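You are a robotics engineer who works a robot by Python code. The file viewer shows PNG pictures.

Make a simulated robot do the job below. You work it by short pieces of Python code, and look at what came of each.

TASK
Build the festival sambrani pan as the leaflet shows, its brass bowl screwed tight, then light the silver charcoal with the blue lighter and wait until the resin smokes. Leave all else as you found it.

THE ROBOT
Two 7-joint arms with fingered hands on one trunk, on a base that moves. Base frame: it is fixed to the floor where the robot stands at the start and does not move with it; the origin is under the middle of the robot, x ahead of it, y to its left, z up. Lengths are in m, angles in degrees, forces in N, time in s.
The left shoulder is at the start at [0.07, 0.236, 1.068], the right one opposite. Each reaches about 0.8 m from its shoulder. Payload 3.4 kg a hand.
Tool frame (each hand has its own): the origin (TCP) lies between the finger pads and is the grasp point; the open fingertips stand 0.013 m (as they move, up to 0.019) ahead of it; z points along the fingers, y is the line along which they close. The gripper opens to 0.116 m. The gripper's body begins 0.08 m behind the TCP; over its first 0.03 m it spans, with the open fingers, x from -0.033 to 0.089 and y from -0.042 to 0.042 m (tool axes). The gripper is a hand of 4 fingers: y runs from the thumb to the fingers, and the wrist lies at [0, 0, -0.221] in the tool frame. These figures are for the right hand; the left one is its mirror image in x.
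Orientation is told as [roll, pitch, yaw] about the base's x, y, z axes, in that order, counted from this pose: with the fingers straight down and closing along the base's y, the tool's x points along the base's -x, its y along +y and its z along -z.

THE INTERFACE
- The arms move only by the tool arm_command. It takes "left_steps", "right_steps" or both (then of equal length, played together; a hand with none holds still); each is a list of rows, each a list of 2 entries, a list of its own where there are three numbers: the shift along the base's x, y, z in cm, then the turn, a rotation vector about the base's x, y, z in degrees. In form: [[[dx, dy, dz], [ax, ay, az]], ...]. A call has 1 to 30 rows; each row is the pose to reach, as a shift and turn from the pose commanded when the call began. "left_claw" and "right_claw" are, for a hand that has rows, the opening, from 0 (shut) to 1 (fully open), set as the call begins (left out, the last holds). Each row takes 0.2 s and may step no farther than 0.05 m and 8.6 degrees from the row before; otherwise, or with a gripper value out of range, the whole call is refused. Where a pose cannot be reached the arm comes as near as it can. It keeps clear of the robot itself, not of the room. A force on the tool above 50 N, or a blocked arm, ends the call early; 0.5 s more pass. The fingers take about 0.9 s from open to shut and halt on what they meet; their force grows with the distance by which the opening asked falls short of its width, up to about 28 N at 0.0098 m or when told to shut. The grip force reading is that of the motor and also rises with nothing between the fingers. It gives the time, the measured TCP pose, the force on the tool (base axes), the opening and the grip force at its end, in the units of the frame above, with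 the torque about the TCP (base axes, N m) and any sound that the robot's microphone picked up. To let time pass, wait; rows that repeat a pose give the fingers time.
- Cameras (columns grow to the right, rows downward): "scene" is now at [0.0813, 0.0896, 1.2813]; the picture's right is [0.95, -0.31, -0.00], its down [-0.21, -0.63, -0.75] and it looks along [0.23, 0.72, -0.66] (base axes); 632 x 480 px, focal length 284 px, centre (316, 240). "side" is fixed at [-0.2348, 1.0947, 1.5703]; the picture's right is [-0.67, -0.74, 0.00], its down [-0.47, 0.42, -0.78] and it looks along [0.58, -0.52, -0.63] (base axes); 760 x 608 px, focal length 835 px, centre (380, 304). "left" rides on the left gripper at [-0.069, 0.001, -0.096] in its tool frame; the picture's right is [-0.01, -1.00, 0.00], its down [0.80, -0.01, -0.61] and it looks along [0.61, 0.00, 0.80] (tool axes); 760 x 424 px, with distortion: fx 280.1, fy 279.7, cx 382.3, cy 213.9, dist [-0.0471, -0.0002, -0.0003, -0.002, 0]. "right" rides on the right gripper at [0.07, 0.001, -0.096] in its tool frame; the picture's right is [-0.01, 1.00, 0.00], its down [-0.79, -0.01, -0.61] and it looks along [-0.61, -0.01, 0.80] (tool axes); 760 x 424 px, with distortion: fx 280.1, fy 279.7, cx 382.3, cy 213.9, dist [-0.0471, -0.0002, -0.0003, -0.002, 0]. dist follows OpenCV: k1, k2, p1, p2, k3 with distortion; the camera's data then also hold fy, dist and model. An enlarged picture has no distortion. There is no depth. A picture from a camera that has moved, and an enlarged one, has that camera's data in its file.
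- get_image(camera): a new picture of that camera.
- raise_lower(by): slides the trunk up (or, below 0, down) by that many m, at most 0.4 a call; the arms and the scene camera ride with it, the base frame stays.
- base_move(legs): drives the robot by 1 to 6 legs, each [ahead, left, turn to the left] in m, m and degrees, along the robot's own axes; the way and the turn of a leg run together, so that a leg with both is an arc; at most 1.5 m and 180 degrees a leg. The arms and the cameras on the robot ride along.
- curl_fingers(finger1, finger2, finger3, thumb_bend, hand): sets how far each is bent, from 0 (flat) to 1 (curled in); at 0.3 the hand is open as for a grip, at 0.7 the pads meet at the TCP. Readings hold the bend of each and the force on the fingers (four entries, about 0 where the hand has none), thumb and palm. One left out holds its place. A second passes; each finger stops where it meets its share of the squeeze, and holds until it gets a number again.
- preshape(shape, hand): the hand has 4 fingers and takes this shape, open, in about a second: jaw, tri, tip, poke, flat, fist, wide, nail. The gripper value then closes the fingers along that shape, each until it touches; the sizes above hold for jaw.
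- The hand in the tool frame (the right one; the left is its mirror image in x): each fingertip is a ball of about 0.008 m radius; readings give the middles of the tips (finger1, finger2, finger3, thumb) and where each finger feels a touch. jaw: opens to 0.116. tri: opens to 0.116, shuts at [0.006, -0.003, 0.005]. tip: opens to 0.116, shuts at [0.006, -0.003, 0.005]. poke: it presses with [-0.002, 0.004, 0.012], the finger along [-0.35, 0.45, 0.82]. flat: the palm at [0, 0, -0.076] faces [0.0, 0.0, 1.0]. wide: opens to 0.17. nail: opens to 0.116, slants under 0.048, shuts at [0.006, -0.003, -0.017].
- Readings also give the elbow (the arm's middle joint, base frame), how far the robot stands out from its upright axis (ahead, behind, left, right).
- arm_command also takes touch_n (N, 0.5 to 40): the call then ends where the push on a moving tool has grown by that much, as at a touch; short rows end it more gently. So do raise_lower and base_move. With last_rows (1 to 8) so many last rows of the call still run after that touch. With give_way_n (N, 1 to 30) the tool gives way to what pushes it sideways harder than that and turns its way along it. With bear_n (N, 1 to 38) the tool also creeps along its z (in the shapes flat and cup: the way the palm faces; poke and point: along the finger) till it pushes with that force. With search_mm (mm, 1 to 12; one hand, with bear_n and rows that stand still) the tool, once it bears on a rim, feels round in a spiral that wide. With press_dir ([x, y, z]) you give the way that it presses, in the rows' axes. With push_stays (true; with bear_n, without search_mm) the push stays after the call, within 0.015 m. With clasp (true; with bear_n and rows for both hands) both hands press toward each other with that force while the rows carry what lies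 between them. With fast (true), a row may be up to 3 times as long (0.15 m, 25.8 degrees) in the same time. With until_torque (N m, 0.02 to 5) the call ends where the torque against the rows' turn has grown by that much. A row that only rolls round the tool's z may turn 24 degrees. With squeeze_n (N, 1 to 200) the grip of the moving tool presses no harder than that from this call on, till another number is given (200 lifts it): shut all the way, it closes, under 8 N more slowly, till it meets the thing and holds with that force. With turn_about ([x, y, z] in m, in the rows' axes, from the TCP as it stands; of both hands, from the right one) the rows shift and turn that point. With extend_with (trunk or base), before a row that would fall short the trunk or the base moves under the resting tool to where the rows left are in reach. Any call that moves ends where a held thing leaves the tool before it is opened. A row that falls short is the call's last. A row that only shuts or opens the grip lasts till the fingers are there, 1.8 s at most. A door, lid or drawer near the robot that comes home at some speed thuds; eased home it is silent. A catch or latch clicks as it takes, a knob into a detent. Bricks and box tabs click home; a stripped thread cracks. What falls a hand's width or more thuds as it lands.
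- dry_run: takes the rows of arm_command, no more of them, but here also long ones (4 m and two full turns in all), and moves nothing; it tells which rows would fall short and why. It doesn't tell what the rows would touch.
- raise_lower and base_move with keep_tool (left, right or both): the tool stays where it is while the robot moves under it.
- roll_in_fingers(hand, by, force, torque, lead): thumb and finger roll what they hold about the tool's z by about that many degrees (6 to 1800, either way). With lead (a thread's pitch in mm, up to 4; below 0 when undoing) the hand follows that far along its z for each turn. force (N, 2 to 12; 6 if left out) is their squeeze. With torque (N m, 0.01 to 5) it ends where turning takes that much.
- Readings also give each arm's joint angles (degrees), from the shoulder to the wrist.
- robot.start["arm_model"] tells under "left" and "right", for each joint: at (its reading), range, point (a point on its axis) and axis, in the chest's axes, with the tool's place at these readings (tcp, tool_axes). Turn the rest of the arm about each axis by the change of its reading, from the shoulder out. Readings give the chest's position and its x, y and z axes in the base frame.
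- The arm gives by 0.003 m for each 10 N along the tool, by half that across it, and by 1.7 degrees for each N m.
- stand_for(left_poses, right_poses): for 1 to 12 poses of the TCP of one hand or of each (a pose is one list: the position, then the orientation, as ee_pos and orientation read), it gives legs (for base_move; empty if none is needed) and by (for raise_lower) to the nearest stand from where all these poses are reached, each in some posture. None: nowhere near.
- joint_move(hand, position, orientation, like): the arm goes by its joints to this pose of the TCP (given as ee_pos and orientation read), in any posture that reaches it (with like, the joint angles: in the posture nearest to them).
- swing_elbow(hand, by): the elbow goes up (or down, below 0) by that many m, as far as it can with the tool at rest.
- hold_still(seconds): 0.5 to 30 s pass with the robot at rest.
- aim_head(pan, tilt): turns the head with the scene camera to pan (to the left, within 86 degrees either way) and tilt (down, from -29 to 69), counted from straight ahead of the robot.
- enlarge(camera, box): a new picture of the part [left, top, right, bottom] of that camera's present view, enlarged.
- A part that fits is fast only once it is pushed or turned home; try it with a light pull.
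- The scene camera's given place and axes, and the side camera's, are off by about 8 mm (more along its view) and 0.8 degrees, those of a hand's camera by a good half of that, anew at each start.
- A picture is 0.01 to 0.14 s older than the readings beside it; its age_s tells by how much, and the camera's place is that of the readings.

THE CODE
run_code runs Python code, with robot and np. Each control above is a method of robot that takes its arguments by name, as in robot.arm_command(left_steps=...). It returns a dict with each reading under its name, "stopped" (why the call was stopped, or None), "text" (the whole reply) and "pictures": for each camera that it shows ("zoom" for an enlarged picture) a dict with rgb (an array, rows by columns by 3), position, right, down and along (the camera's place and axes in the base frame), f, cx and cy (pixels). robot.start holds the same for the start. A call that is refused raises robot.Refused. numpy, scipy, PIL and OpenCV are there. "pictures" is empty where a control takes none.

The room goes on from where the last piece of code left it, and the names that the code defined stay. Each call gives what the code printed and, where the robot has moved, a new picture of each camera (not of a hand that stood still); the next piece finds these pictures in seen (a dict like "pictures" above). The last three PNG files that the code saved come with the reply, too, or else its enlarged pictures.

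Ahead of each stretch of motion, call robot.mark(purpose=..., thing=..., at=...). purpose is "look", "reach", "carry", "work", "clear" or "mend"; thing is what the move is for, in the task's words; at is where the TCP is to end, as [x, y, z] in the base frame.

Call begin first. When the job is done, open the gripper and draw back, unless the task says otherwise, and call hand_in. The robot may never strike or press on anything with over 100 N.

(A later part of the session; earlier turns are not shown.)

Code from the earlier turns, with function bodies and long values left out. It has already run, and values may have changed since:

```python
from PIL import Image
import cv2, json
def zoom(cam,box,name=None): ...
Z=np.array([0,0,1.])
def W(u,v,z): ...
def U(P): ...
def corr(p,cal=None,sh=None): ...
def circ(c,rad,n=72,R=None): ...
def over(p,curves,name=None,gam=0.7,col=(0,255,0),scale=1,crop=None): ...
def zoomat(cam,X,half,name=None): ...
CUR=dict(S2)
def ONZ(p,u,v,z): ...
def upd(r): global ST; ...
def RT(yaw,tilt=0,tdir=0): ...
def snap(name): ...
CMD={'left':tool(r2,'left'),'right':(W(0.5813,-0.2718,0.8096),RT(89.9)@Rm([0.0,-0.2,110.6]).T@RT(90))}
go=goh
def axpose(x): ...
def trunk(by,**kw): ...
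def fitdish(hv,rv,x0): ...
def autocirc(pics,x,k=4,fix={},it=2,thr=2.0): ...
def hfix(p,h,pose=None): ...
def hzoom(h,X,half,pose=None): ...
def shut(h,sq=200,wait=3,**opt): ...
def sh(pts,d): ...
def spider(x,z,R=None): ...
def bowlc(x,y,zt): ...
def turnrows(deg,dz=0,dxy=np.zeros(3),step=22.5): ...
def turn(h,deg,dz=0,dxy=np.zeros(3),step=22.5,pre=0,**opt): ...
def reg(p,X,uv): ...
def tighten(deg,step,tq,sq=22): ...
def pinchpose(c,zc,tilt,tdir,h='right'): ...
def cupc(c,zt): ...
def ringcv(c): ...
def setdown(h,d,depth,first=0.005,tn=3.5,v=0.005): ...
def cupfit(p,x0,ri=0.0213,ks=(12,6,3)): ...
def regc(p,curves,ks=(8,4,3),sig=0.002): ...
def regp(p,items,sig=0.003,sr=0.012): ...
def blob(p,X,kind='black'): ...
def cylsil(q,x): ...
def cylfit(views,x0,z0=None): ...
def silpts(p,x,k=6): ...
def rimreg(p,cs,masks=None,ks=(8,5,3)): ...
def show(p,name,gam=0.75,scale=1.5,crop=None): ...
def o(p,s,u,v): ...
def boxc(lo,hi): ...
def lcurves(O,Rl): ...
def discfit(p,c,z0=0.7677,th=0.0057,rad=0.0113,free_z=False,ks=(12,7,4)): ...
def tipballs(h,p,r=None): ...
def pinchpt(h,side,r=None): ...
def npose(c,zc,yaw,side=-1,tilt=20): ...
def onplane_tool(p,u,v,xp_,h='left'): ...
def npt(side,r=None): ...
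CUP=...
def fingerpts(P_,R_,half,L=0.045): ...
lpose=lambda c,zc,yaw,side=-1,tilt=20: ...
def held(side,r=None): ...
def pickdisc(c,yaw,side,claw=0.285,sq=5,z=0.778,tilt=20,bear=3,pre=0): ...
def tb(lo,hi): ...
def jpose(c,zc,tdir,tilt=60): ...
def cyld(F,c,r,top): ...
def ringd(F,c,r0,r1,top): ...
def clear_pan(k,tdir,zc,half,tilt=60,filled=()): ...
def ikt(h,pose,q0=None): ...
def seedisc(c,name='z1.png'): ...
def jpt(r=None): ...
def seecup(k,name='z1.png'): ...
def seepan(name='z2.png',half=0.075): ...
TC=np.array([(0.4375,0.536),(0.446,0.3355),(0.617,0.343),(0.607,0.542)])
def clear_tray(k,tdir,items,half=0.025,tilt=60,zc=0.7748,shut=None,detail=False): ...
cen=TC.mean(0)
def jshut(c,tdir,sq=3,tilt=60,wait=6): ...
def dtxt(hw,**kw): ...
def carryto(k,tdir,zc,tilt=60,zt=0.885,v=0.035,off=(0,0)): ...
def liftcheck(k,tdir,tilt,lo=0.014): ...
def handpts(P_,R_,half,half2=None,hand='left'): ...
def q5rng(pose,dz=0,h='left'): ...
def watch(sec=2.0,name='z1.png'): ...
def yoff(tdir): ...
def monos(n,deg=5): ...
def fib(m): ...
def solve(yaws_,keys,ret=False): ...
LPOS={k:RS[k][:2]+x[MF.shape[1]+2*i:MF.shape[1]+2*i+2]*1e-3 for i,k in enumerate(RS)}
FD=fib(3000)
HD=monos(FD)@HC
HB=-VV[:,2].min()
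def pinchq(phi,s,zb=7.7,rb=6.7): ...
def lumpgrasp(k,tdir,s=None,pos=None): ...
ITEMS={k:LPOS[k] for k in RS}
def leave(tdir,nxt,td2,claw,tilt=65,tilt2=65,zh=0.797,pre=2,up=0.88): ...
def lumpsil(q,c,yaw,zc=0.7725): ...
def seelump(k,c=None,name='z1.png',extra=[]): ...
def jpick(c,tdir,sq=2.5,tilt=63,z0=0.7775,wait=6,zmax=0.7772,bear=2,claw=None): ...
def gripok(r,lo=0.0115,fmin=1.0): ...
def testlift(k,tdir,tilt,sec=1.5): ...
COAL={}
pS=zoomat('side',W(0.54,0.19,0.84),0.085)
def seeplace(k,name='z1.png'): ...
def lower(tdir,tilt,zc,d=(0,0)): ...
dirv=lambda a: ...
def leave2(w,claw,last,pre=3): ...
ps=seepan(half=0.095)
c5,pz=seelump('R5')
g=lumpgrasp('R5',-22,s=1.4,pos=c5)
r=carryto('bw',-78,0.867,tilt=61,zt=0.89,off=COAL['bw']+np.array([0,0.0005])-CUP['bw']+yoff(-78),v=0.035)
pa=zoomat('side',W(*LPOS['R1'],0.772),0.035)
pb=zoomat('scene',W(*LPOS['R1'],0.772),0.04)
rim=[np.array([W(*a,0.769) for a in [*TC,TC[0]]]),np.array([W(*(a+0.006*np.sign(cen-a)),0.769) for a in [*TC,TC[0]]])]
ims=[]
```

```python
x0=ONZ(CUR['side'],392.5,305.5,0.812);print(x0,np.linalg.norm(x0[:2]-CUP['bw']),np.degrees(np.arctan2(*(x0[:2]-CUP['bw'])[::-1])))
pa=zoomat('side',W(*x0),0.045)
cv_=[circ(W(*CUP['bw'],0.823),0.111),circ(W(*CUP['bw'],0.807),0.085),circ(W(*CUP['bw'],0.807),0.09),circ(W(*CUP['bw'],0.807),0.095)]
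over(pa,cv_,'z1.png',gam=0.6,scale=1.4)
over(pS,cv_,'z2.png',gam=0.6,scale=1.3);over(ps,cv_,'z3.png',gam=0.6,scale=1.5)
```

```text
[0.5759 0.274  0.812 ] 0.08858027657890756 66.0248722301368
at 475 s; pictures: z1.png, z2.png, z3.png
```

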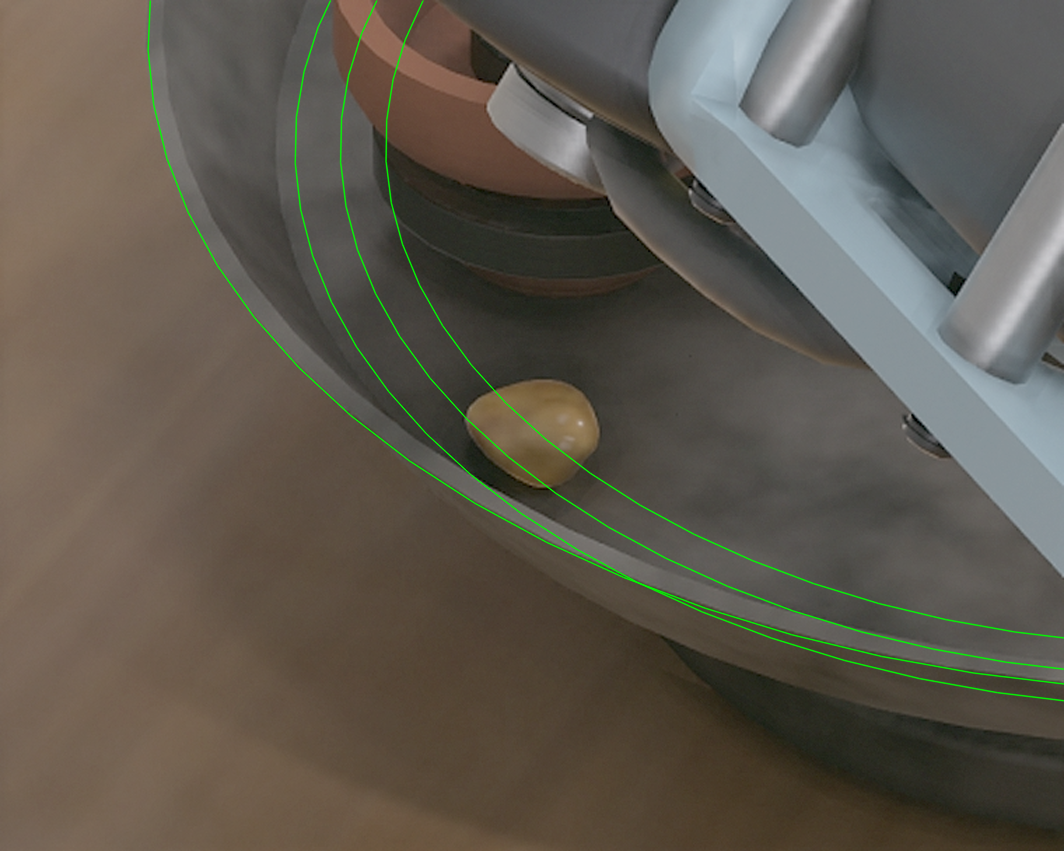

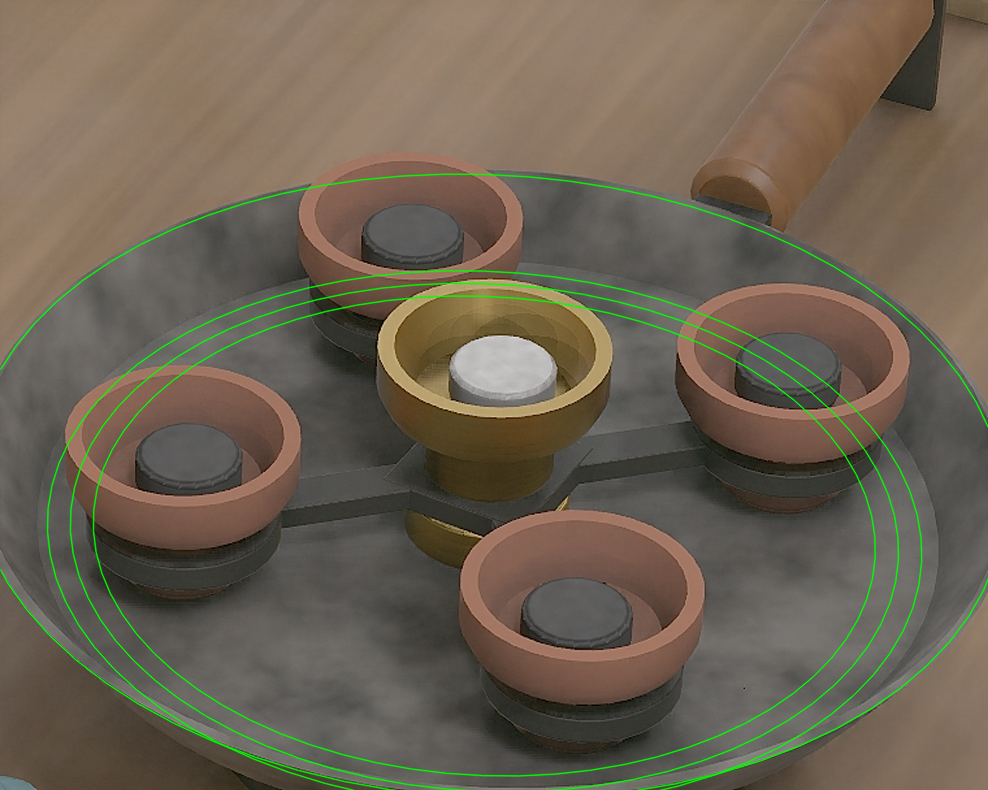

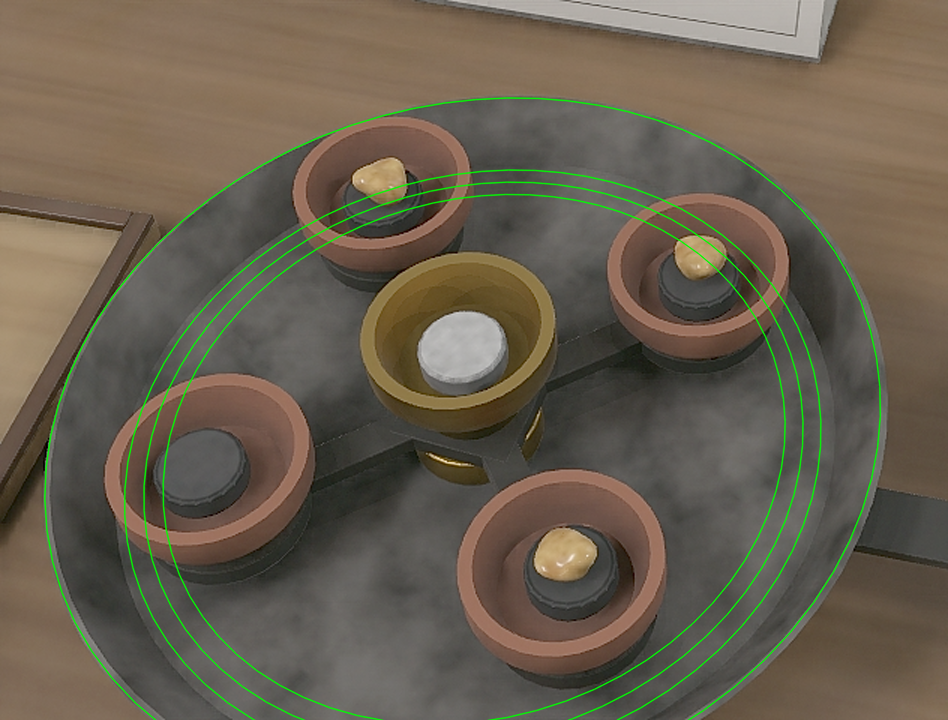

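```python
def segd(p,a,b):
    a=np.array(a);b=np.array(b);t=np.clip((p-a)@(b-a)/((b-a)@(b-a)),0,1);return np.linalg.norm(p-(a+t[:,None]*(b-a)),axis=1)
def zcyl(F,c,r,z0,z1): return np.hypot(np.maximum(np.linalg.norm(F[:,:2]-c[:2],axis=1)-r,0),np.maximum(np.maximum(F[:,2]-z1,z0-F[:,2]),0))-F[:,3]
def pand(F,lumps=('fl','fr','nr')):
    D={}
    for k in ('fl','nl','fr','nr'):
        d=np.minimum(zcyl(F,CUP[k],0.025,0.831,0.8425),zcyl(F,CUP[k],0.0215,0.815,0.831))
        if k in lumps: d=np.minimum(d,zcyl(F,COAL[k],0.008,0.84,0.85))
        d=np.minimum(d,segd(F[:,:3],[*CUP['bw'],0.821],[*CUP[k],0.821])-0.005-F[:,3]);D[k]=d.min()
    D['bw']=np.minimum(zcyl(F,CUP['bw'],0.025,0.843,0.8535),zcyl(F,CUP['bw'],0.02,0.807,0.843)).min()
    rz=np.c_[np.linalg.norm(F[:,:2]-CUP['bw'],axis=1),F[:,2]]
    D['wall']=(np.minimum.reduce([segd(rz,(0.097,0.807),(0.108,0.823)),segd(rz,(0.108,0.823),(0.111,0.823)),segd(rz,(0.111,0.823),(0.1,0.804))])-F[:,3]).min()
    return D
def ballh(tl): return max(0.0098*np.cos(np.radians(tl))+0.0039*abs(np.sin(np.radians(tl))),0.0077)
def gpose(c,zc,tdir,tilt,side=1):
    R=RT(tdir,tilt,tdir);return W(c[0],c[1],zc)-R@np.array([side*0.019,0,0.0045]),R
def scan(c,half=0.017,sides=(1,-1),tilts=(-20,-10,0,10,20,30,40,50,55,60),ts=np.arange(-170,-29,10)):
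    for side in sides:
        print('side',side,'     ',' '.join('%4d'%t for t in ts))
        for tl in tilts:
            print('  tilt %4d '%tl,' '.join('%4d'%round(1e3*min(min(pand(handpts(*gpose(c,0.807+ballh(tl),t,tl,side),hf)).values()) for hf in (half,0.012))) for t in ts))
DL=x0[:2].copy();scan(DL)
```

```text
side 1       -170 -160 -150 -140 -130 -120 -110 -100  -90  -80  -70  -60  -50  -40  -30
  tilt  -20    -9  -12  -12  -11  -13  -12  -12  -11  -10  -12  -12  -12  -11   -9  -10
  tilt  -10   -12  -12  -10   -9   -9  -12  -12  -11   -9   -9  -12  -12  -13  -10   -9
  tilt    0   -10  -10  -10   -9   -9   -9  -12  -12  -12   -9   -9  -10  -12  -10   -9
  tilt   10   -10  -10   -9   -9   -9   -9   -9  -10  -10   -9   -9   -9  -10   -9   -9
  tilt   20   -11   -9   -9   -9   -9   -9   -9   -9   -9   -9   -9   -9   -9   -9   -9
  tilt   30    -9   -9   -9   -9   -8   -9   -9   -9   -8   -8   -8   -8   -8   -9   -9
  tilt   40   -10  -10   -9   -9   -8   -9   -9   -8   -8   -8   -8   -8   -8   -8   -8
  tilt   50   -12  -11   -9   -8   -7   -6   -6   -7   -8   -8   -9   -9   -9   -9   -9
  tilt   55   -12   -9   -9   -9   -8   -6   -6   -8   -9   -9   -8   -8   -8   -9  -10
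  tilt   60   -12   -9   -9   -8   -9   -8   -8   -8   -8   -8   -9   -8   -8  -10  -11
side -1       -170 -160 -150 -140 -130 -120 -110 -100  -90  -80  -70  -60  -50  -40  -30
  tilt  -20    -9   -9  -11  -11   -9   -9   -9   -6   -2   -4   -5   -7   -8   -8   -9
  tilt  -10    -9   -9  -10   -9   -9   -9   -8   -3   -2   -4   -7   -7   -8   -8   -8
  tilt    0    -9  -10  -10   -9   -9   -9   -4   -1   -2   -4   -8   -7   -8   -7   -7
  tilt   10   -10  -10   -9   -9   -9   -6   -2    0   -2   -4   -8   -8   -8   -8   -9
  tilt   20   -11   -9   -9   -9   -9   -4    0    0   -3   -5   -9   -8   -8  -11  -12
  tilt   30    -9   -9   -9   -9   -6   -2    1   -2   -4   -6   -7   -9   -9  -10  -12
  tilt   40   -12  -10   -9   -9   -4   -2   -2   -4   -6   -7   -8  -12   -8   -8  -12
  tilt   50   -12  -11   -9   -8   -7   -5   -4   -7   -8   -8   -9  -10  -12   -9  -12
  tilt   55   -12   -9   -9   -9   -8   -6   -6   -8   -9   -9   -8   -8  -12  -12  -10
  tilt   60   -12   -9   -9   -8   -9   -8   -8   -8   -8   -8   -9   -8  -10  -10  -11
at 475 s; pictures: none, as the robot has not moved
```

```python
for rr in (0.052,0.058,0.064,0.07,0.076):
    c=CUP['bw']+rr*dirv(85.5);print('r',rr,c)
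    for tl in (35,40,45,50,55,60):
        D=[pand(handpts(*gpose(c,0.807+ballh(tl),-94.5,tl,1),hf)) for hf in (0.0175,0.0125)]
        print('   ',tl,round(ballh(tl)*1e3,1),{k:round(1e3*min(d[k] for d in D),1) for k in ('fl','nl','bw','wall')})
```

```text
r 0.052 [0.544  0.2449]
    35 10.3 {'fl': np.float64(-8.9), 'nl': np.float64(-8.9), 'bw': np.float64(-5.7), 'wall': np.float64(19.2)}
    40 10.0 {'fl': np.float64(-9.3), 'nl': np.float64(-9.5), 'bw': np.float64(-6.1), 'wall': np.float64(16.2)}
    45 9.7 {'fl': np.float64(-8.9), 'nl': np.float64(-8.9), 'bw': np.float64(-4.9), 'wall': np.float64(13.0)}
    50 9.3 {'fl': np.float64(-8.8), 'nl': np.float64(-8.8), 'bw': np.float64(-2.7), 'wall': np.float64(9.6)}
    55 8.8 {'fl': np.float64(-6.6), 'nl': np.float64(-6.6), 'bw': np.float64(-0.7), 'wall': np.float64(6.2)}
    60 8.3 {'fl': np.float64(-4.4), 'nl': np.float64(-4.4), 'bw': np.float64(1.5), 'wall': np.float64(2.8)}
r 0.058 [0.5445 0.2509]
    35 10.3 {'fl': np.float64(-7.5), 'nl': np.float64(-7.5), 'bw': np.float64(-1.9), 'wall': np.float64(16.3)}
    40 10.0 {'fl': np.float64(-6.3), 'nl': np.float64(-6.2), 'bw': np.float64(-1.3), 'wall': np.float64(13.3)}
    45 9.7 {'fl': np.float64(-5.1), 'nl': np.float64(-5.0), 'bw': np.float64(0.5), 'wall': np.float64(10.1)}
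    50 9.3 {'fl': np.float64(-3.6), 'nl': np.float64(-3.6), 'bw': np.float64(2.6), 'wall': np.float64(6.8)}
    55 8.8 {'fl': np.float64(-2.1), 'nl': np.float64(-2.1), 'bw': np.float64(4.5), 'wall': np.float64(3.3)}
    60 8.3 {'fl': np.float64(-0.3), 'nl': np.float64(-0.3), 'bw': np.float64(6.8), 'wall': np.float64(-0.3)}
r 0.064 [0.5449 0.2569]
    35 10.3 {'fl': np.float64(-4.9), 'nl': np.float64(-4.6), 'bw': np.float64(2.9), 'wall': np.float64(13.9)}
    40 10.0 {'fl': np.float64(-3.9), 'nl': np.float64(-3.6), 'bw': np.float64(4.2), 'wall': np.float64(11.0)}
    45 9.7 {'fl': np.float64(-2.9), 'nl': np.float64(-2.7), 'bw': np.float64(6.2), 'wall': np.float64(8.0)}
    50 9.3 {'fl': np.float64(-2.0), 'nl': np.float64(-1.7), 'bw': np.float64(7.9), 'wall': np.float64(4.8)}
    55 8.8 {'fl': np.float64(-1.2), 'nl': np.float64(-1.0), 'bw': np.float64(9.9), 'wall': np.float64(1.4)}
    60 8.3 {'fl': np.float64(-0.4), 'nl': np.float64(-0.2), 'bw': np.float64(12.4), 'wall': np.float64(-2.0)}
r 0.07 [0.5454 0.2629]
    35 10.3 {'fl': np.float64(-5.9), 'nl': np.float64(-5.5), 'bw': np.float64(8.3), 'wall': np.float64(12.0)}
    40 10.0 {'fl': np.float64(-4.8), 'nl': np.float64(-4.6), 'bw': np.float64(9.8), 'wall': np.float64(9.5)}
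    45 9.7 {'fl': np.float64(-3.6), 'nl': np.float64(-3.2), 'bw': np.float64(11.9), 'wall': np.float64(6.7)}
    50 9.3 {'fl': np.float64(-2.4), 'nl': np.float64(-2.2), 'bw': np.float64(13.4), 'wall': np.float64(3.9)}
    55 8.8 {'fl': np.float64(-1.2), 'nl': np.float64(-1.0), 'bw': np.float64(15.5), 'wall': np.float64(1.0)}
    60 8.3 {'fl': np.float64(-0.2), 'nl': np.float64(0.1), 'bw': np.float64(18.0), 'wall': np.float64(-2.2)}
r 0.076 [0.5459 0.2689]
    35 10.3 {'fl': np.float64(-6.5), 'nl': np.float64(-6.1), 'bw': np.float64(13.9), 'wall': np.float64(8.9)}
    40 10.0 {'fl': np.float64(-4.8), 'nl': np.float64(-4.6), 'bw': np.float64(15.6), 'wall': np.float64(6.8)}
    45 9.7 {'fl': np.float64(-3.5), 'nl': np.float64(-3.2), 'bw': np.float64(17.4), 'wall': np.float64(4.6)}
    50 9.3 {'fl': np.float64(-2.1), 'nl': np.float64(-1.8), 'bw': np.float64(19.0), 'wall': np.float64(2.4)}
    55 8.8 {'fl': np.float64(-0.6), 'nl': np.float64(-0.4), 'bw': np.float64(21.2), 'wall': np.float64(-0.1)}
    60 8.3 {'fl': np.float64(0.7), 'nl': np.float64(1.0), 'bw': np.float64(23.7), 'wall': np.float64(-2.9)}
at 475 s; pictures: none, as the robot has not moved
```

```python
def nailpts(P_,R_,half):
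    out=[];k=half-0.0237
    J=[(half,-0.0172,0.008),(0.0382+1.05*k,-0.0285-0.18*k,0.0087),(0.066+0.85*k,-0.046-0.4*k,0.009),(0.066+0.85*k,-0.046-0.4*k,0.012),(0.028,-0.076,0.0115)]
    for sx in (-1,1):
        for sy in (-1,1):
            for a,b in zip(J[:-1],J[1:]):
                for s in np.linspace(0,1,8):
                    y,z,rr=(1-s)*np.array(a)+s*np.array(b);out.append([sx*0.019,sy*y,z,rr])
            for dx in (-0.003,0.003): out.append([sx*0.019+dx,sy*(half-0.001),-0.0088,0.001])
    out+=[[-0.072,0,-0.1,0.02],[0.044,0,-0.1,0.008]]
    out=np.array(out);return np.c_[np.array([U(P_+R_@p) for p in out[:,:3]]),out[:,3]]
def Npose(c,zc,tdir,tilt,side=-1):
    R=RT(tdir,tilt,tdir);return W(c[0],c[1],zc)-R@np.array([side*0.019,0,-0.0172]),R
ts=np.arange(-120,-84,5);print('        ',ts)
for tl in (0,10,15,20,25,30):
    row=[]
    for t in ts:
        D=[pand(nailpts(*Npose(DL,0.807+ballh(tl),t,tl),hf)) for hf in (0.0175,0.011)];row.append('%5.1f/%4.1f'%tuple(1e3*min(d[k] for d in D) for k in ('fl','wall')))
    print(tl,' '.join(row))
for rr,an in ((0.0886,75),(0.088,85)):
    c=CUP['bw']+rr*dirv(an)
    for tl in (0,10): print(an,tl,{k:round(1e3*v,1) for k,v in pand(nailpts(*Npose(c,0.807+ballh(tl),an-180,tl),0.0175)).items()})
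```

```text
[-120 -115 -110 -105 -100  -95  -90  -85]
0  -8.7/ 1.6  -6.2/ 2.8  -3.4/ 2.1  -0.9/ 0.9   1.4/-0.9   3.6/-2.6   5.5/-4.1   7.5/-5.5
10  -6.9/ 1.0  -4.1/ 3.1  -1.6/ 1.8   0.8/-0.1   2.9/-1.7   4.9/-3.3   6.8/-4.7   8.5/-5.8
15  -5.8/ 0.2  -3.0/ 2.2  -0.7/ 1.0   1.7/-0.8   3.6/-2.3   5.6/-3.7   7.4/-5.1   8.8/-6.2
20  -4.6/-0.6  -2.1/ 1.3   0.2/ 0.1   2.4/-1.5   4.4/-3.0   6.1/-4.2   7.6/-5.5   8.8/-6.6
25  -3.5/-1.5  -1.1/ 0.3   1.2/-0.8   3.1/-2.3   4.6/-3.7   6.1/-4.9   7.6/-6.0   8.8/-7.1
30  -2.3/-2.5  -0.1/-0.8   1.6/-1.8   3.1/-3.2   4.6/-4.5   6.1/-5.6   7.6/-6.6   8.8/-7.6
75 0 {'fl': np.float64(-0.8), 'nl': np.float64(13.4), 'fr': np.float64(61.3), 'nr': np.float64(61.3), 'bw': np.float64(27.3), 'wall': np.float64(3.1)}
75 10 {'fl': np.float64(1.5), 'nl': np.float64(18.0), 'fr': np.float64(75.8), 'nr': np.float64(75.8), 'bw': np.float64(40.4), 'wall': np.float64(3.4)}
85 0 {'fl': np.float64(4.7), 'nl': np.float64(5.0), 'fr': np.float64(61.0), 'nr': np.float64(61.0), 'bw': np.float64(27.2), 'wall': np.float64(3.5)}
85 10 {'fl': np.float64(9.1), 'nl': np.float64(9.6), 'fr': np.float64(75.5), 'nr': np.float64(75.5), 'bw': np.float64(40.1), 'wall': np.float64(3.8)}
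at 475 s; pictures: none, as the robot has not moved
```

```python
def nailT(phi,s,delta,FD_=None,HD_=None,HB_=None,rb=6.9,inw=3.0):
    F_=FD if FD_ is None else FD_;H_=HD if HD_ is None else HD_;B_=HB if HB_ is None else HB_
    d=np.array([np.cos(np.radians(phi)),np.sin(np.radians(phi)),0]);e=np.array([-d[1],d[0],0]);out=[]
    for sg in (1,-1):
        den=F_@(sg*d);ok=den>0.05
        def tmax(p0,rad):
            t=((H_+rad-F_@p0)[ok]/den[ok]).min();return t if (F_@(p0+t*sg*d)-H_).max()<rad+0.1 else -99
        tb=tmax(s*e+np.array([0,0,9.7+delta-B_]),rb);tn=max(tmax((s+a)*e+np.array([0,0,1.0+delta-B_]),0.3) for a in (-3,-1.5,0,1.5,3))+inw
        out.append((tb,tn))
    return out
dl=np.arange(0,7.1,0.5)
for phi in range(0,180,15):
    o_=[nailT(phi,0,d) for d in dl];Tt=np.array([max(a[0])+max(a[1]) for a in o_]);fl_=''.join('bnNB'[(a[0][1]>a[0][0])+2*(a[1][1]>a[1][0])] for a in o_)
    print(phi,np.round(Tt,1),fl_,'slopes deg',int(np.degrees(np.arctan((Tt[0]-Tt[1])))),int(np.degrees(np.arctan(np.min(-np.diff(Tt)[:11])))))
```

```text
0 [25.6 25.2 24.6 24.  23.3 22.6 21.7 20.8 19.7 19.9 20.  19.9 19.6 19.2
 18.5] bbbbbbbbbBBBBBB slopes deg 23 -11
15 [25.1 24.6 24.  23.4 22.7 22.  21.1 20.1 19.8 19.9 19.9 19.6 19.1 18.6
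 17.9] bbbbbbbbBBBBBBB slopes deg 26 -8
30 [25.  24.4 23.8 23.2 22.5 21.7 20.9 20.4 20.2 20.1 19.8 19.4 18.9 18.3
 17.5] bbbbbbnnBBBBBBB slopes deg 27 3
45 [25.2 24.6 24.  23.3 22.5 21.9 21.5 20.9 20.5 20.3 20.  19.5 19.  18.3
 17.4] bbbbbnnnBBBBBBB slopes deg 29 11
60 [25.6 25.  24.3 23.6 22.8 22.2 21.9 21.4 20.8 20.6 20.2 19.8 19.3 18.6
 17.7] bbbbbnnnBBBBBBB slopes deg 30 12
75 [25.9 25.4 24.8 24.  23.3 22.5 22.2 21.8 21.1 20.7 20.4 20.1 19.6 19.
 18.3] bbbbbnnnnBBBBBB slopes deg 29 15
90 [26.4 25.9 25.3 24.7 23.9 23.  22.5 22.1 21.5 20.8 20.6 20.3 19.9 19.5
 18.9] bbbbbbnnnBBBBBB slopes deg 26 10
105 [26.9 26.4 25.9 25.4 24.6 23.8 22.8 22.3 21.7 21.  20.7 20.5 20.3 19.9
 19.4] bbbbbbbnnnBBBBB slopes deg 22 9
120 [27.2 26.8 26.4 25.8 25.1 24.3 23.4 22.4 21.8 21.1 20.6 20.6 20.5 20.3
 19.9] bbbbbbbnnnBBBBB slopes deg 19 0
135 [27.  26.6 26.1 25.6 25.  24.2 23.4 22.3 21.5 21.  20.6 20.7 20.7 20.5
 20.1] bbbbbbbbnnBBBBB slopes deg 19 -4
150 [26.6 26.2 25.8 25.2 24.6 23.9 23.  22.  21.  20.5 20.6 20.7 20.6 20.4
 19.9] bbbbbbbbnnBBBBB slopes deg 21 -5
165 [26.2 25.8 25.3 24.8 24.1 23.4 22.5 21.5 20.4 20.1 20.3 20.4 20.2 19.9
 19.3] bbbbbbbbbBBBBBB slopes deg 22 -11
at 475 s; pictures: none, as the robot has not moved
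```

```python
LPOS['R1']=LPOS['R1']+np.array([0.0002,-0.0033]);n1=LPOS['R1']
w=[jpose(COAL['bw']+np.array([0,0.01]),0.892,-78,58),jpose([0.565,0.36],0.89,-90,28),Npose(n1,0.852,-100,0,1)]
print(dtxt({'left':w+[Npose(n1,0.778,-100,0,1)]},blend=0.02))
n,t=dtxt({'left':w},blend=0.02)
if t.startswith('every'):
    robot.mark(purpose='reach',thing='last resin lump on the tray',at=[float(a) for a in Npose(n1,0.78,-100,0,1)[0]])
    r=go({'left':w},blend=0.02,opt=dict(left_claw=0.9),pre=0) if False else go({'left':w},blend=0.02)
    r=upd(robot.preshape(shape='nail',hand='left'))
    r=go({'left':[Npose(n1,0.803,-100,0,1)]},pre=2,n=5,opt=dict(left_claw=0.19))
```

```text
(13, 'every row is in reach')
t 478.0 stopped: None base [0.1301, 0.0803, 20.7] chest z 1.0375
  left U [0.5821 0.4818 0.8335] rpy [0.1, -0.2, -79.5] F [0.4, 0.6, -0.3] Tq [0.02, 0.03, 0.02] w 0.0 gf 2.5 ff [0.1, 0.0, 0.0, 0.1, 0.0, 0.0] q [76.9, 82.8, -72.5, 98.6, 89.2, -94.4, 5.4]
  >> ["left joints allow a turn about the tool's z of: [170.0, -160.0]"]
   off mm [-0.6  1.  -1.3] deg [-0.2 -0.1  0.1] tips [[-0.0195, 0.0074, 0.0046], [0.0195, 0.008, 0.0034], [0.0189, -0.0068, 0.0031], [-0.0189, -0.0056, 0.0042]] touch None
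t 482.4 stopped: None base [0.1301, 0.0803, 20.7] chest z 1.0375
  left U [0.5826 0.4818 0.7861] rpy [0.1, -0.1, -79.5] F [-0.5, 0.6, 0.0] Tq [-0.01, -0.03, 0.01] w 0.0215 gf 0.1 ff [0.0, 0.0, 0.0, 0.1, 0.1, 0.0] q [71.6, 82.8, -75.1, 98.4, 87.3, -86.7, 5.3]
  >> ["left joints allow a turn about the tool's z of: [170.0, -160.0]"]
   off mm [-0.1  1.   0.3] deg [-0.1 -0.1  0.1] tips [[-0.0188, 0.0186, -0.0177], [0.0193, 0.0193, -0.0175], [0.019, -0.0192, -0.0166], [-0.0196, -0.0188, -0.017]] touch None
at 482 s; pictures: scene, left, side
```

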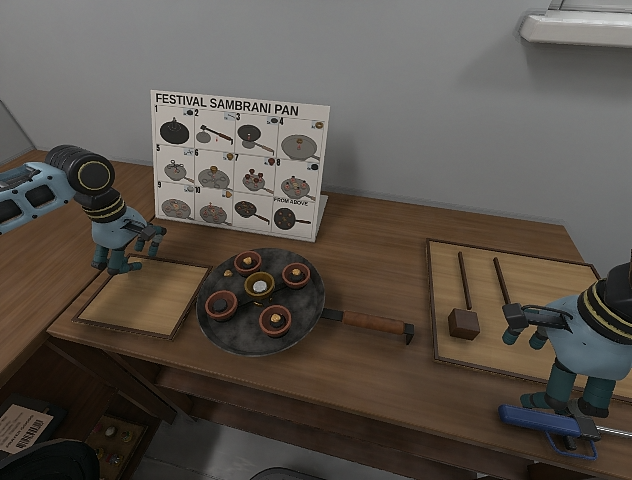

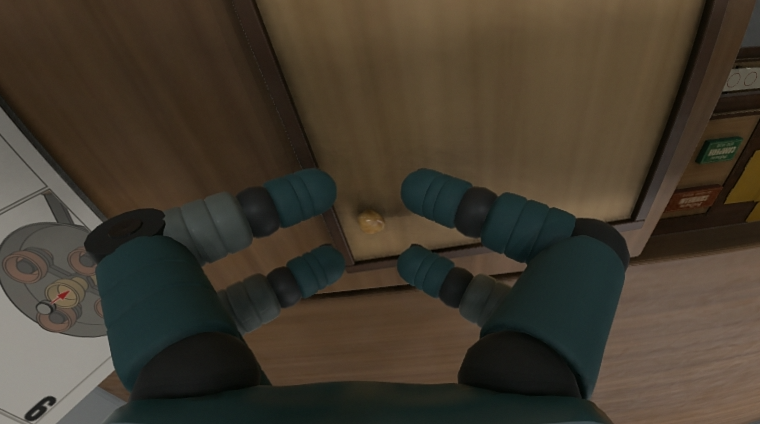

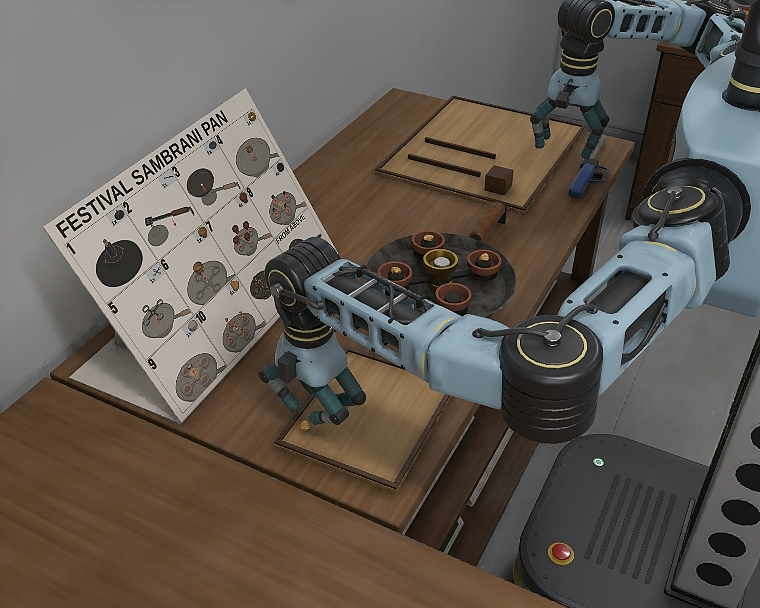

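```python
snap('S89');c1,pz=seelump('R1')
p2=zoomat('side',W(*n1,0.787),0.04);im=over(p2,tipballs('left',p2),gam=0.65);cv2.polylines(im,[np.round(lumpsil(corr(p2),n1,0)*16).astype(np.int32)],True,(255,0,0),1,cv2.LINE_AA,4);Image.fromarray(im).resize((1064,851),Image.BICUBIC).save('z2.png')
pD=zoomat('scene',W(*DL,0.812),0.04);over(pD,[W(*DL,0.812)[None]],'z3.png',gam=0.6,scale=1.4);pDs=pa
```

```text
lump R1 [587.6 499.7  -3.2] expected [0.586  0.4995] 0.0 rms mm 0.16
at 482 s; pictures: z1.png, z2.png, z3.png
```

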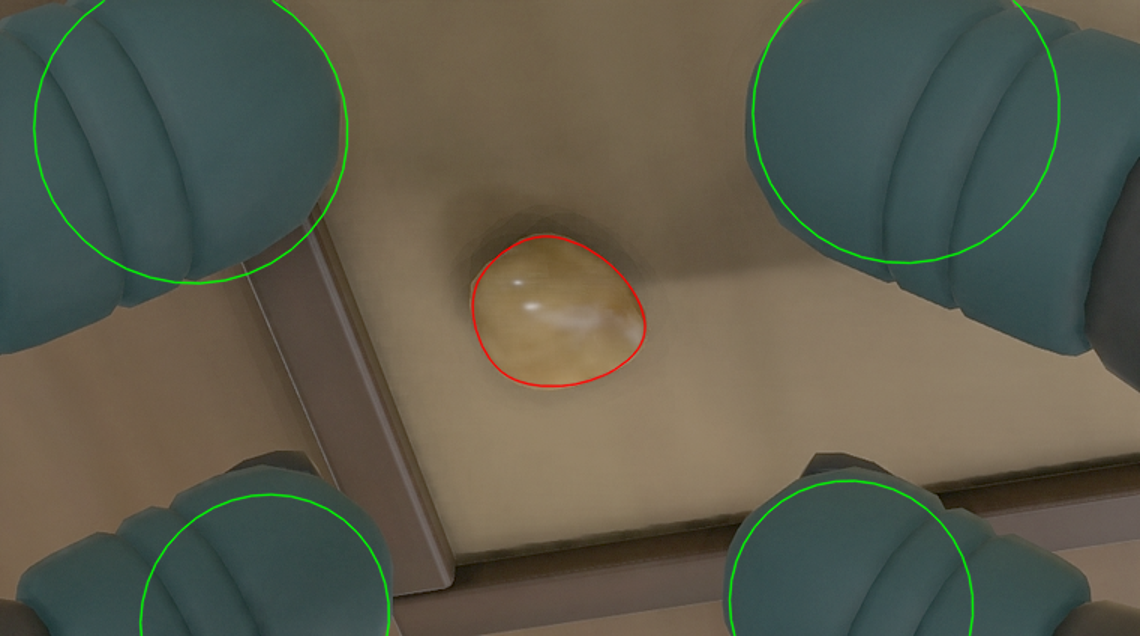

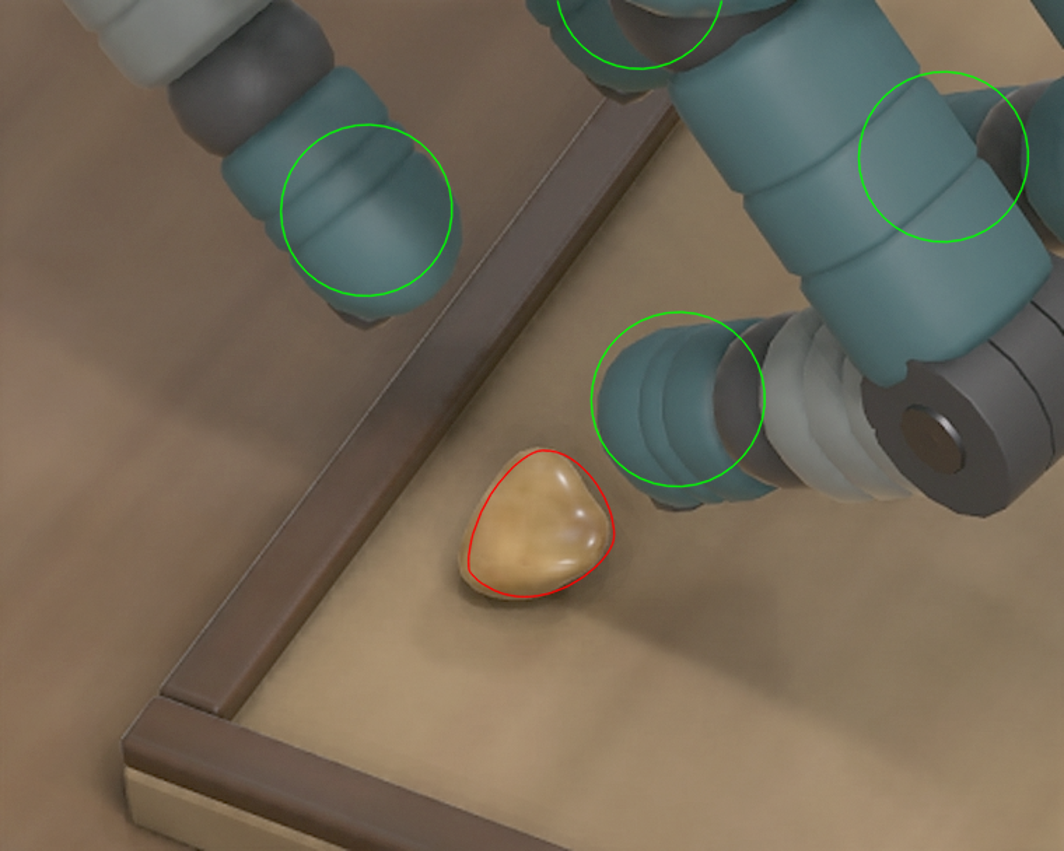

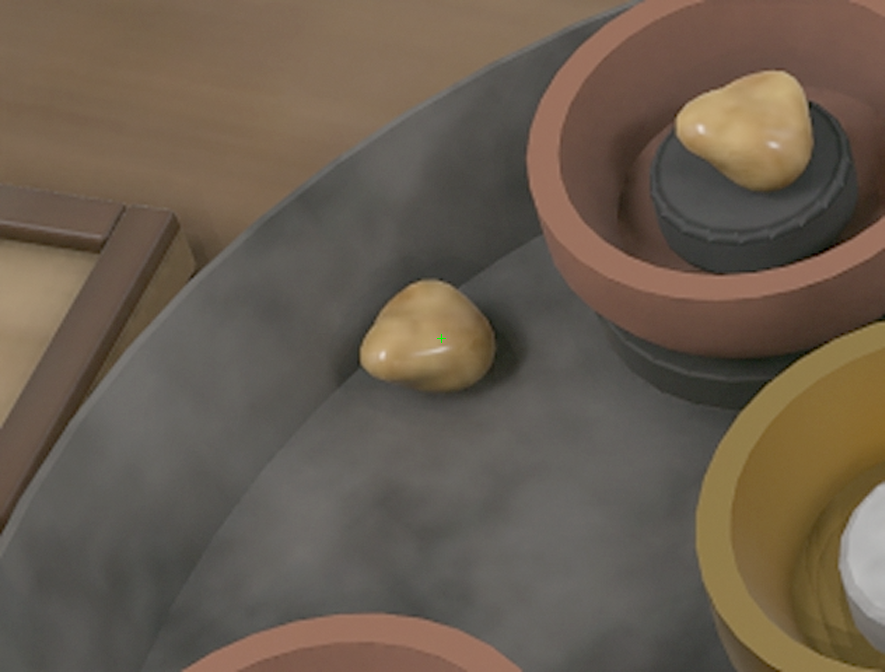

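```python
g=np.array([0.5873,0.4992])
r=go({'left':[Npose(g,0.7803,-100,0,1)]},v=0.008)
r=shut('left',5,wait=7)
```

```text
t 483.6 stopped: None base [0.1301, 0.0803, 20.7] chest z 1.0375
  left U [0.5842 0.4815 0.7634] rpy [0.2, -0.1, -79.5] F [0.6, 0.1, 1.7] Tq [0.01, 0.02, 0.04] w 0.0215 gf 0.1 ff [0.0, 1.6, 0.0, 0.0, 0.0, 0.0] q [69.3, 82.0, -76.3, 97.6, 86.3, -83.3, 5.3]
  >> ["left joints allow a turn about the tool's z of: [170.0, -160.0]"]
   off mm [0.2 1.1 0.3] deg [-0.1 -0.2  0.1] tips [[-0.0188, 0.0186, -0.0177], [0.0193, 0.0193, -0.0175], [0.019, -0.0192, -0.0166], [-0.0196, -0.0188, -0.017]] touch [None, [0.0208, 0.0159, -0.0079], None, None]
t 485.8 stopped: None base [0.1301, 0.0803, 20.7] chest z 1.0375
  left U [0.5838 0.4817 0.7631] rpy [0.2, -0.1, -79.5] F [0.5, -0.6, 1.4] Tq [0.02, 0.0, -0.01] w 0.0 gf 5.3 ff [0.1, 5.2, 5.3, 0.0, 0.0, 0.0] q [69.3, 82.1, -76.3, 97.6, 86.3, -83.3, 5.3]
  >> ["left joints allow a turn about the tool's z of: [170.0, -160.0]"]
   tips [[-0.0184, 0.0066, -0.0177], [0.0188, 0.0099, -0.0168], [0.0193, -0.0098, -0.0173], [-0.0198, -0.0059, -0.0178]] touch [None, [0.0183, 0.0046, -0.0146], [0.0189, -0.0053, -0.0147], None]
at 486 s; pictures: scene, left, side
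```

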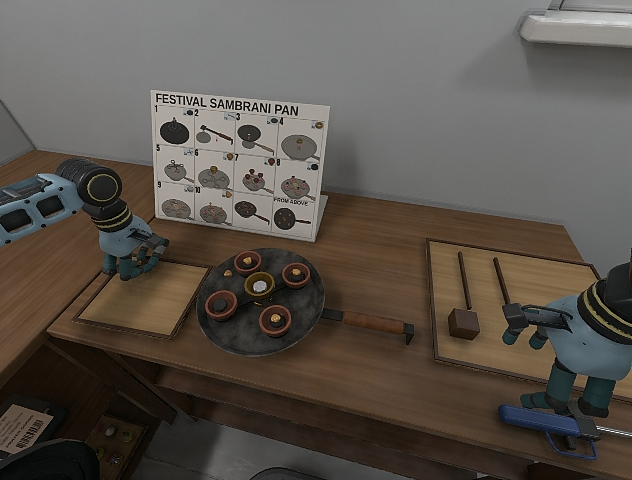

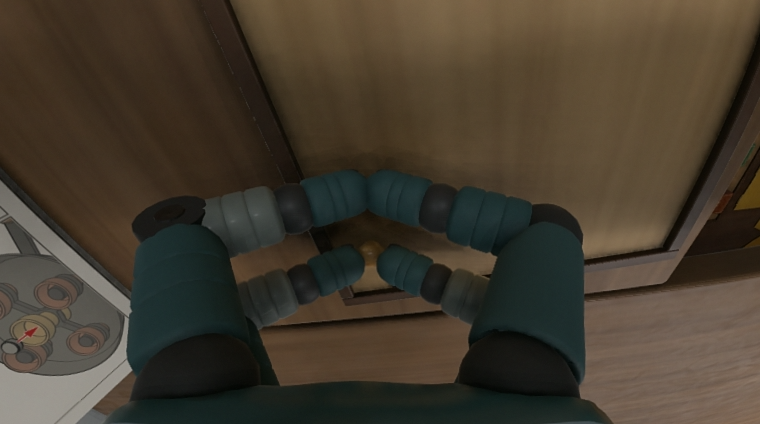

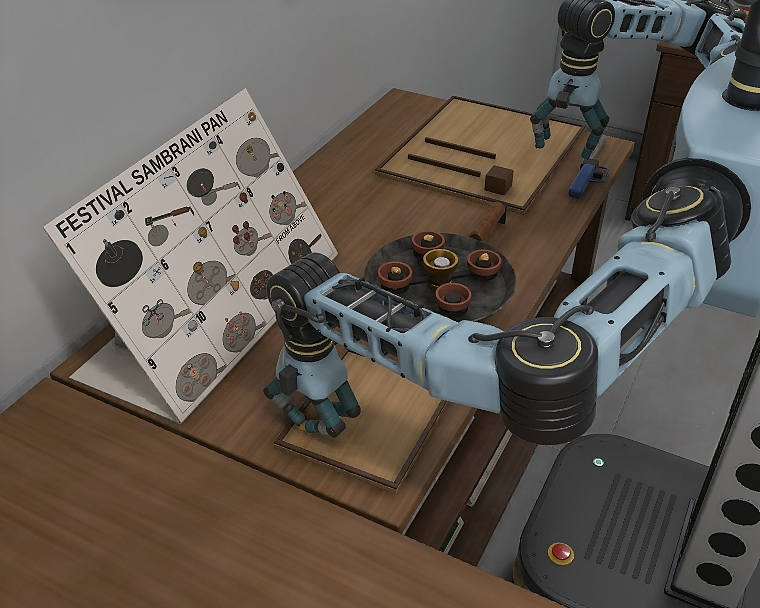

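```python
THING='resin lump onto the silver charcoal'
robot.mark(purpose='carry',thing=THING,at=[float(a) for a in Npose(COAL['bw'],0.863,-100,0,1)[0]])
r=go({'left':[(CMD['left'][0]+0.008*Z,None)]},v=0.003,ramp=(1.5,1))
def watch(sec=2.0,name='z1.png',box=[325,205,425,265]):
    pic=lambda:zoom('left',box)['rgb']
    a=pic();r=upd(robot.hold_still(seconds=sec));b=pic()
    print('after',sec,'s: gf',r['left_gripper_force'],'ff',r['left_finger forces'],r['left_fingertips'],r.get('left_touch'))
    g=lambda im:cv2.GaussianBlur(cv2.cvtColor(im,cv2.COLOR_RGB2GRAY).astype(np.float32),(0,0),1.5)
    A,B=g(a),g(b);B*=A.mean()/B.mean();D=np.clip(128+6*(B-A),0,255).astype(np.uint8)
    Image.fromarray(np.vstack([(255*(b/255.)**0.55).astype(np.uint8),np.stack([D]*3,2)])).save(name);return r
r=watch(1.5,box=[321,225,421,285])
show(zoom('side',[280,395,340,443]),'z2.png',gam=0.6,scale=1.2)
```

```text
t 487.1 stopped: None base [0.1301, 0.0803, 20.7] chest z 1.0375
  left U [0.5834 0.4821 0.7714] rpy [0.1, -0.1, -79.5] F [-0.1, -0.1, 0.5] Tq [-0.01, -0.03, -0.01] w 0.0 gf 5.0 ff [0.0, 0.0, 0.0, 0.1, 0.0, 0.1] q [69.9, 82.2, -75.6, 97.8, 86.6, -84.5, 5.3]
  >> ["left joints allow a turn about the tool's z of: [170.0, -160.0]"]
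   off mm [-0.6  1.7  0.3] deg [-0.1 -0.1  0.1] tips [[-0.0184, 0.0066, -0.0177], [0.0184, 0.0055, -0.0193], [0.0194, -0.007, -0.0192], [-0.0198, -0.0059, -0.0178]] touch None
after 1.5 s: gf 5.3 ff [0.1, 0.0, 0.0, 0.1, 0.0, 0.0] [[-0.0194, 0.0063, -0.0186], [0.0184, 0.0055, -0.0193], [0.0194, -0.007, -0.0192], [-0.0198, -0.0059, -0.0178]] None
Traceback (most recent call last):
  File "code232", line 12, in <module>
    show(zoom('side',[280,395,340,443]),'z2.png',gam=0.6,scale=1.2)
    ~~~~^^^^^^^^^^^^^^^^^^^^^^^^^^^^^^^^^^^^^^^^^^^^^^^^^^^^^^^^^^^
  File "code137", line 4, in show
    def show(p,name,gam=0.75,scale=1.5,crop=None): over(p,[],name,gam=gam,scale=scale,crop=crop)
                                                   ~~~~^^^^^^^^^^^^^^^^^^^^^^^^^^^^^^^^^^^^^^^^^
  File "code20", line 11, in over
    im=(255*(p['rgb']/255.)**gam).astype(np.uint8);q=corr(p);off=np.zeros(2)
                                                     ~~~~^^^
  File "code19", line 25, in corr
    d=(CAL[p['cam']] if cal is None else cal).copy()
           ~^^^^^^^
KeyError: 'cam'
at 489 s; pictures: scene, left, side, z1.png
```

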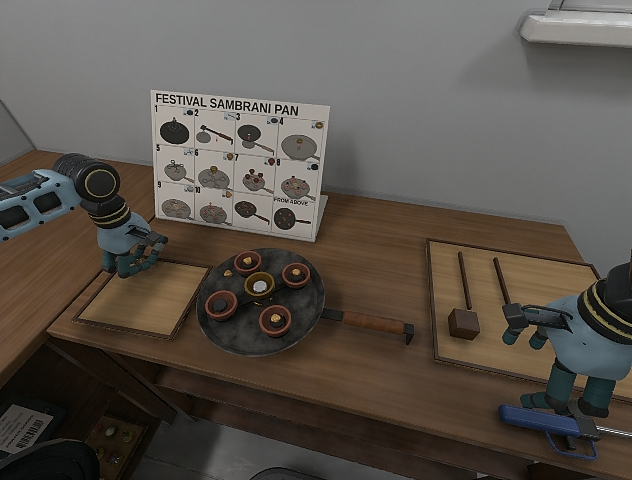

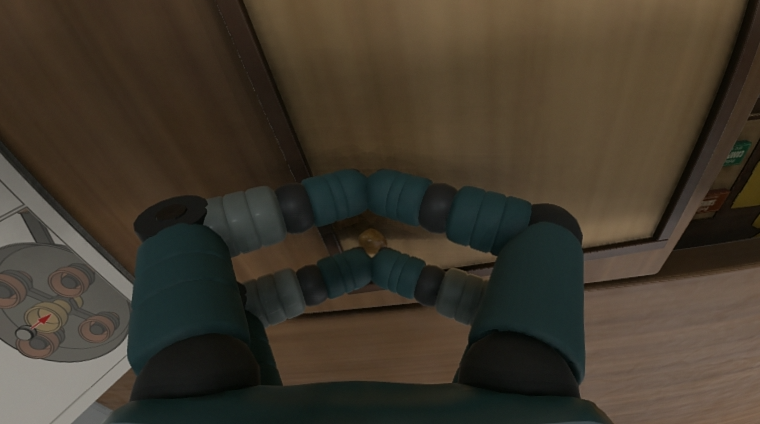

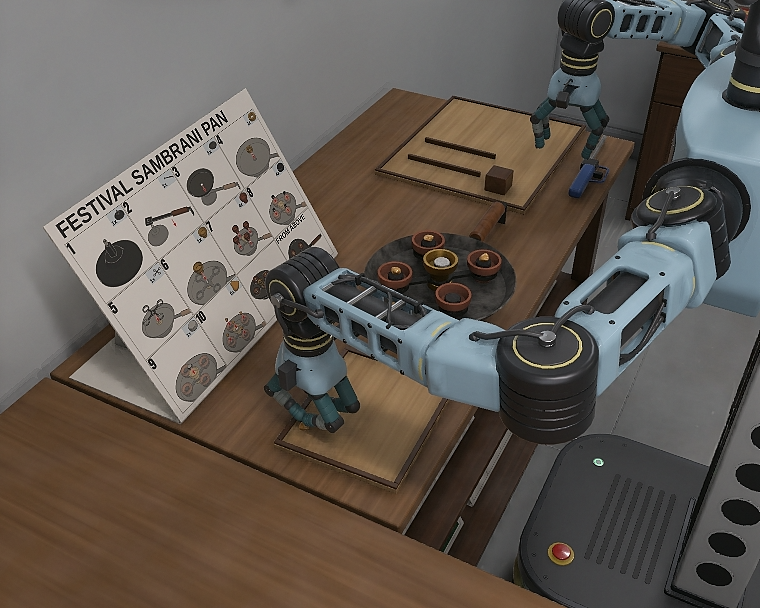

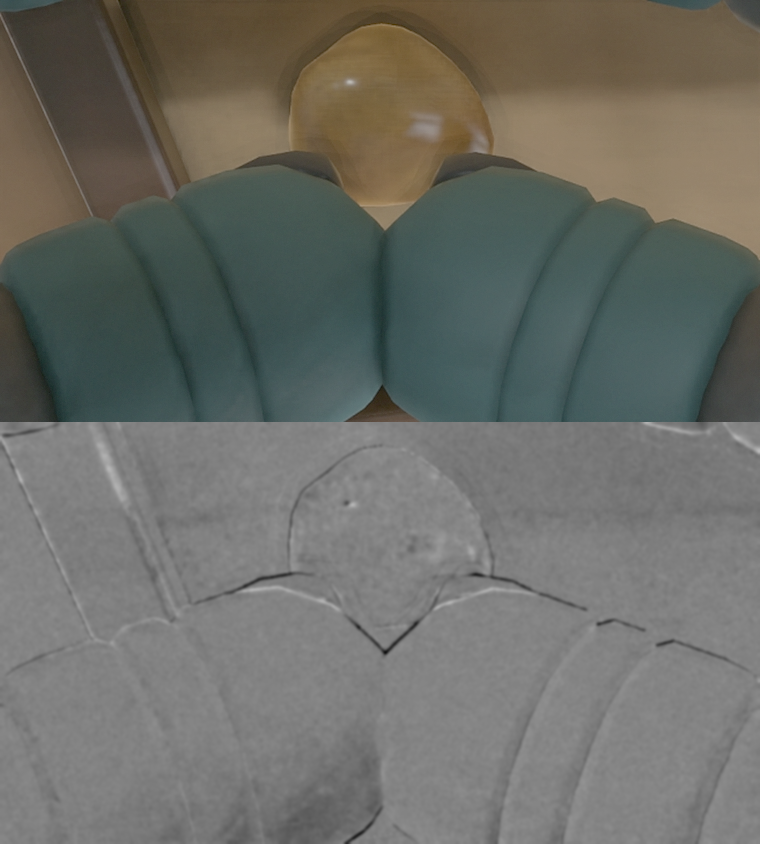

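```python
robot.mark(purpose='mend',thing='last resin lump on the tray',at=[float(a) for a in Npose(g,0.777,-123,0,1)[0]])
r=go({'left':[Npose(g,0.793,-123,0,1)]},opt=dict(left_claw=0.165))
```

```text
t 490.2 stopped: None base [0.1301, 0.0803, 20.7] chest z 1.0375
  left U [0.5778 0.4835 0.776 ] rpy [0.2, -0.3, -102.7] F [0.7, -0.6, 0.3] Tq [-0.03, 0.0, 0.0] w 0.0192 gf 0.0 ff [0.1, 0.1, 0.0, 0.1, 0.0, 0.1] q [69.2, 83.6, -74.5, 98.7, 87.3, -85.1, -18.4]
  >> ["left joints allow a turn about the tool's z of: [150.0, -190.0]"]
   off mm [0.9 0.2 0.2] deg [-0.4 -0.  -0.1] tips [[-0.0188, 0.0174, -0.0169], [0.0189, 0.017, -0.0176], [0.0184, -0.018, -0.0174], [-0.0187, -0.0181, -0.0176]] touch None
at 490 s; pictures: scene, left, side
```

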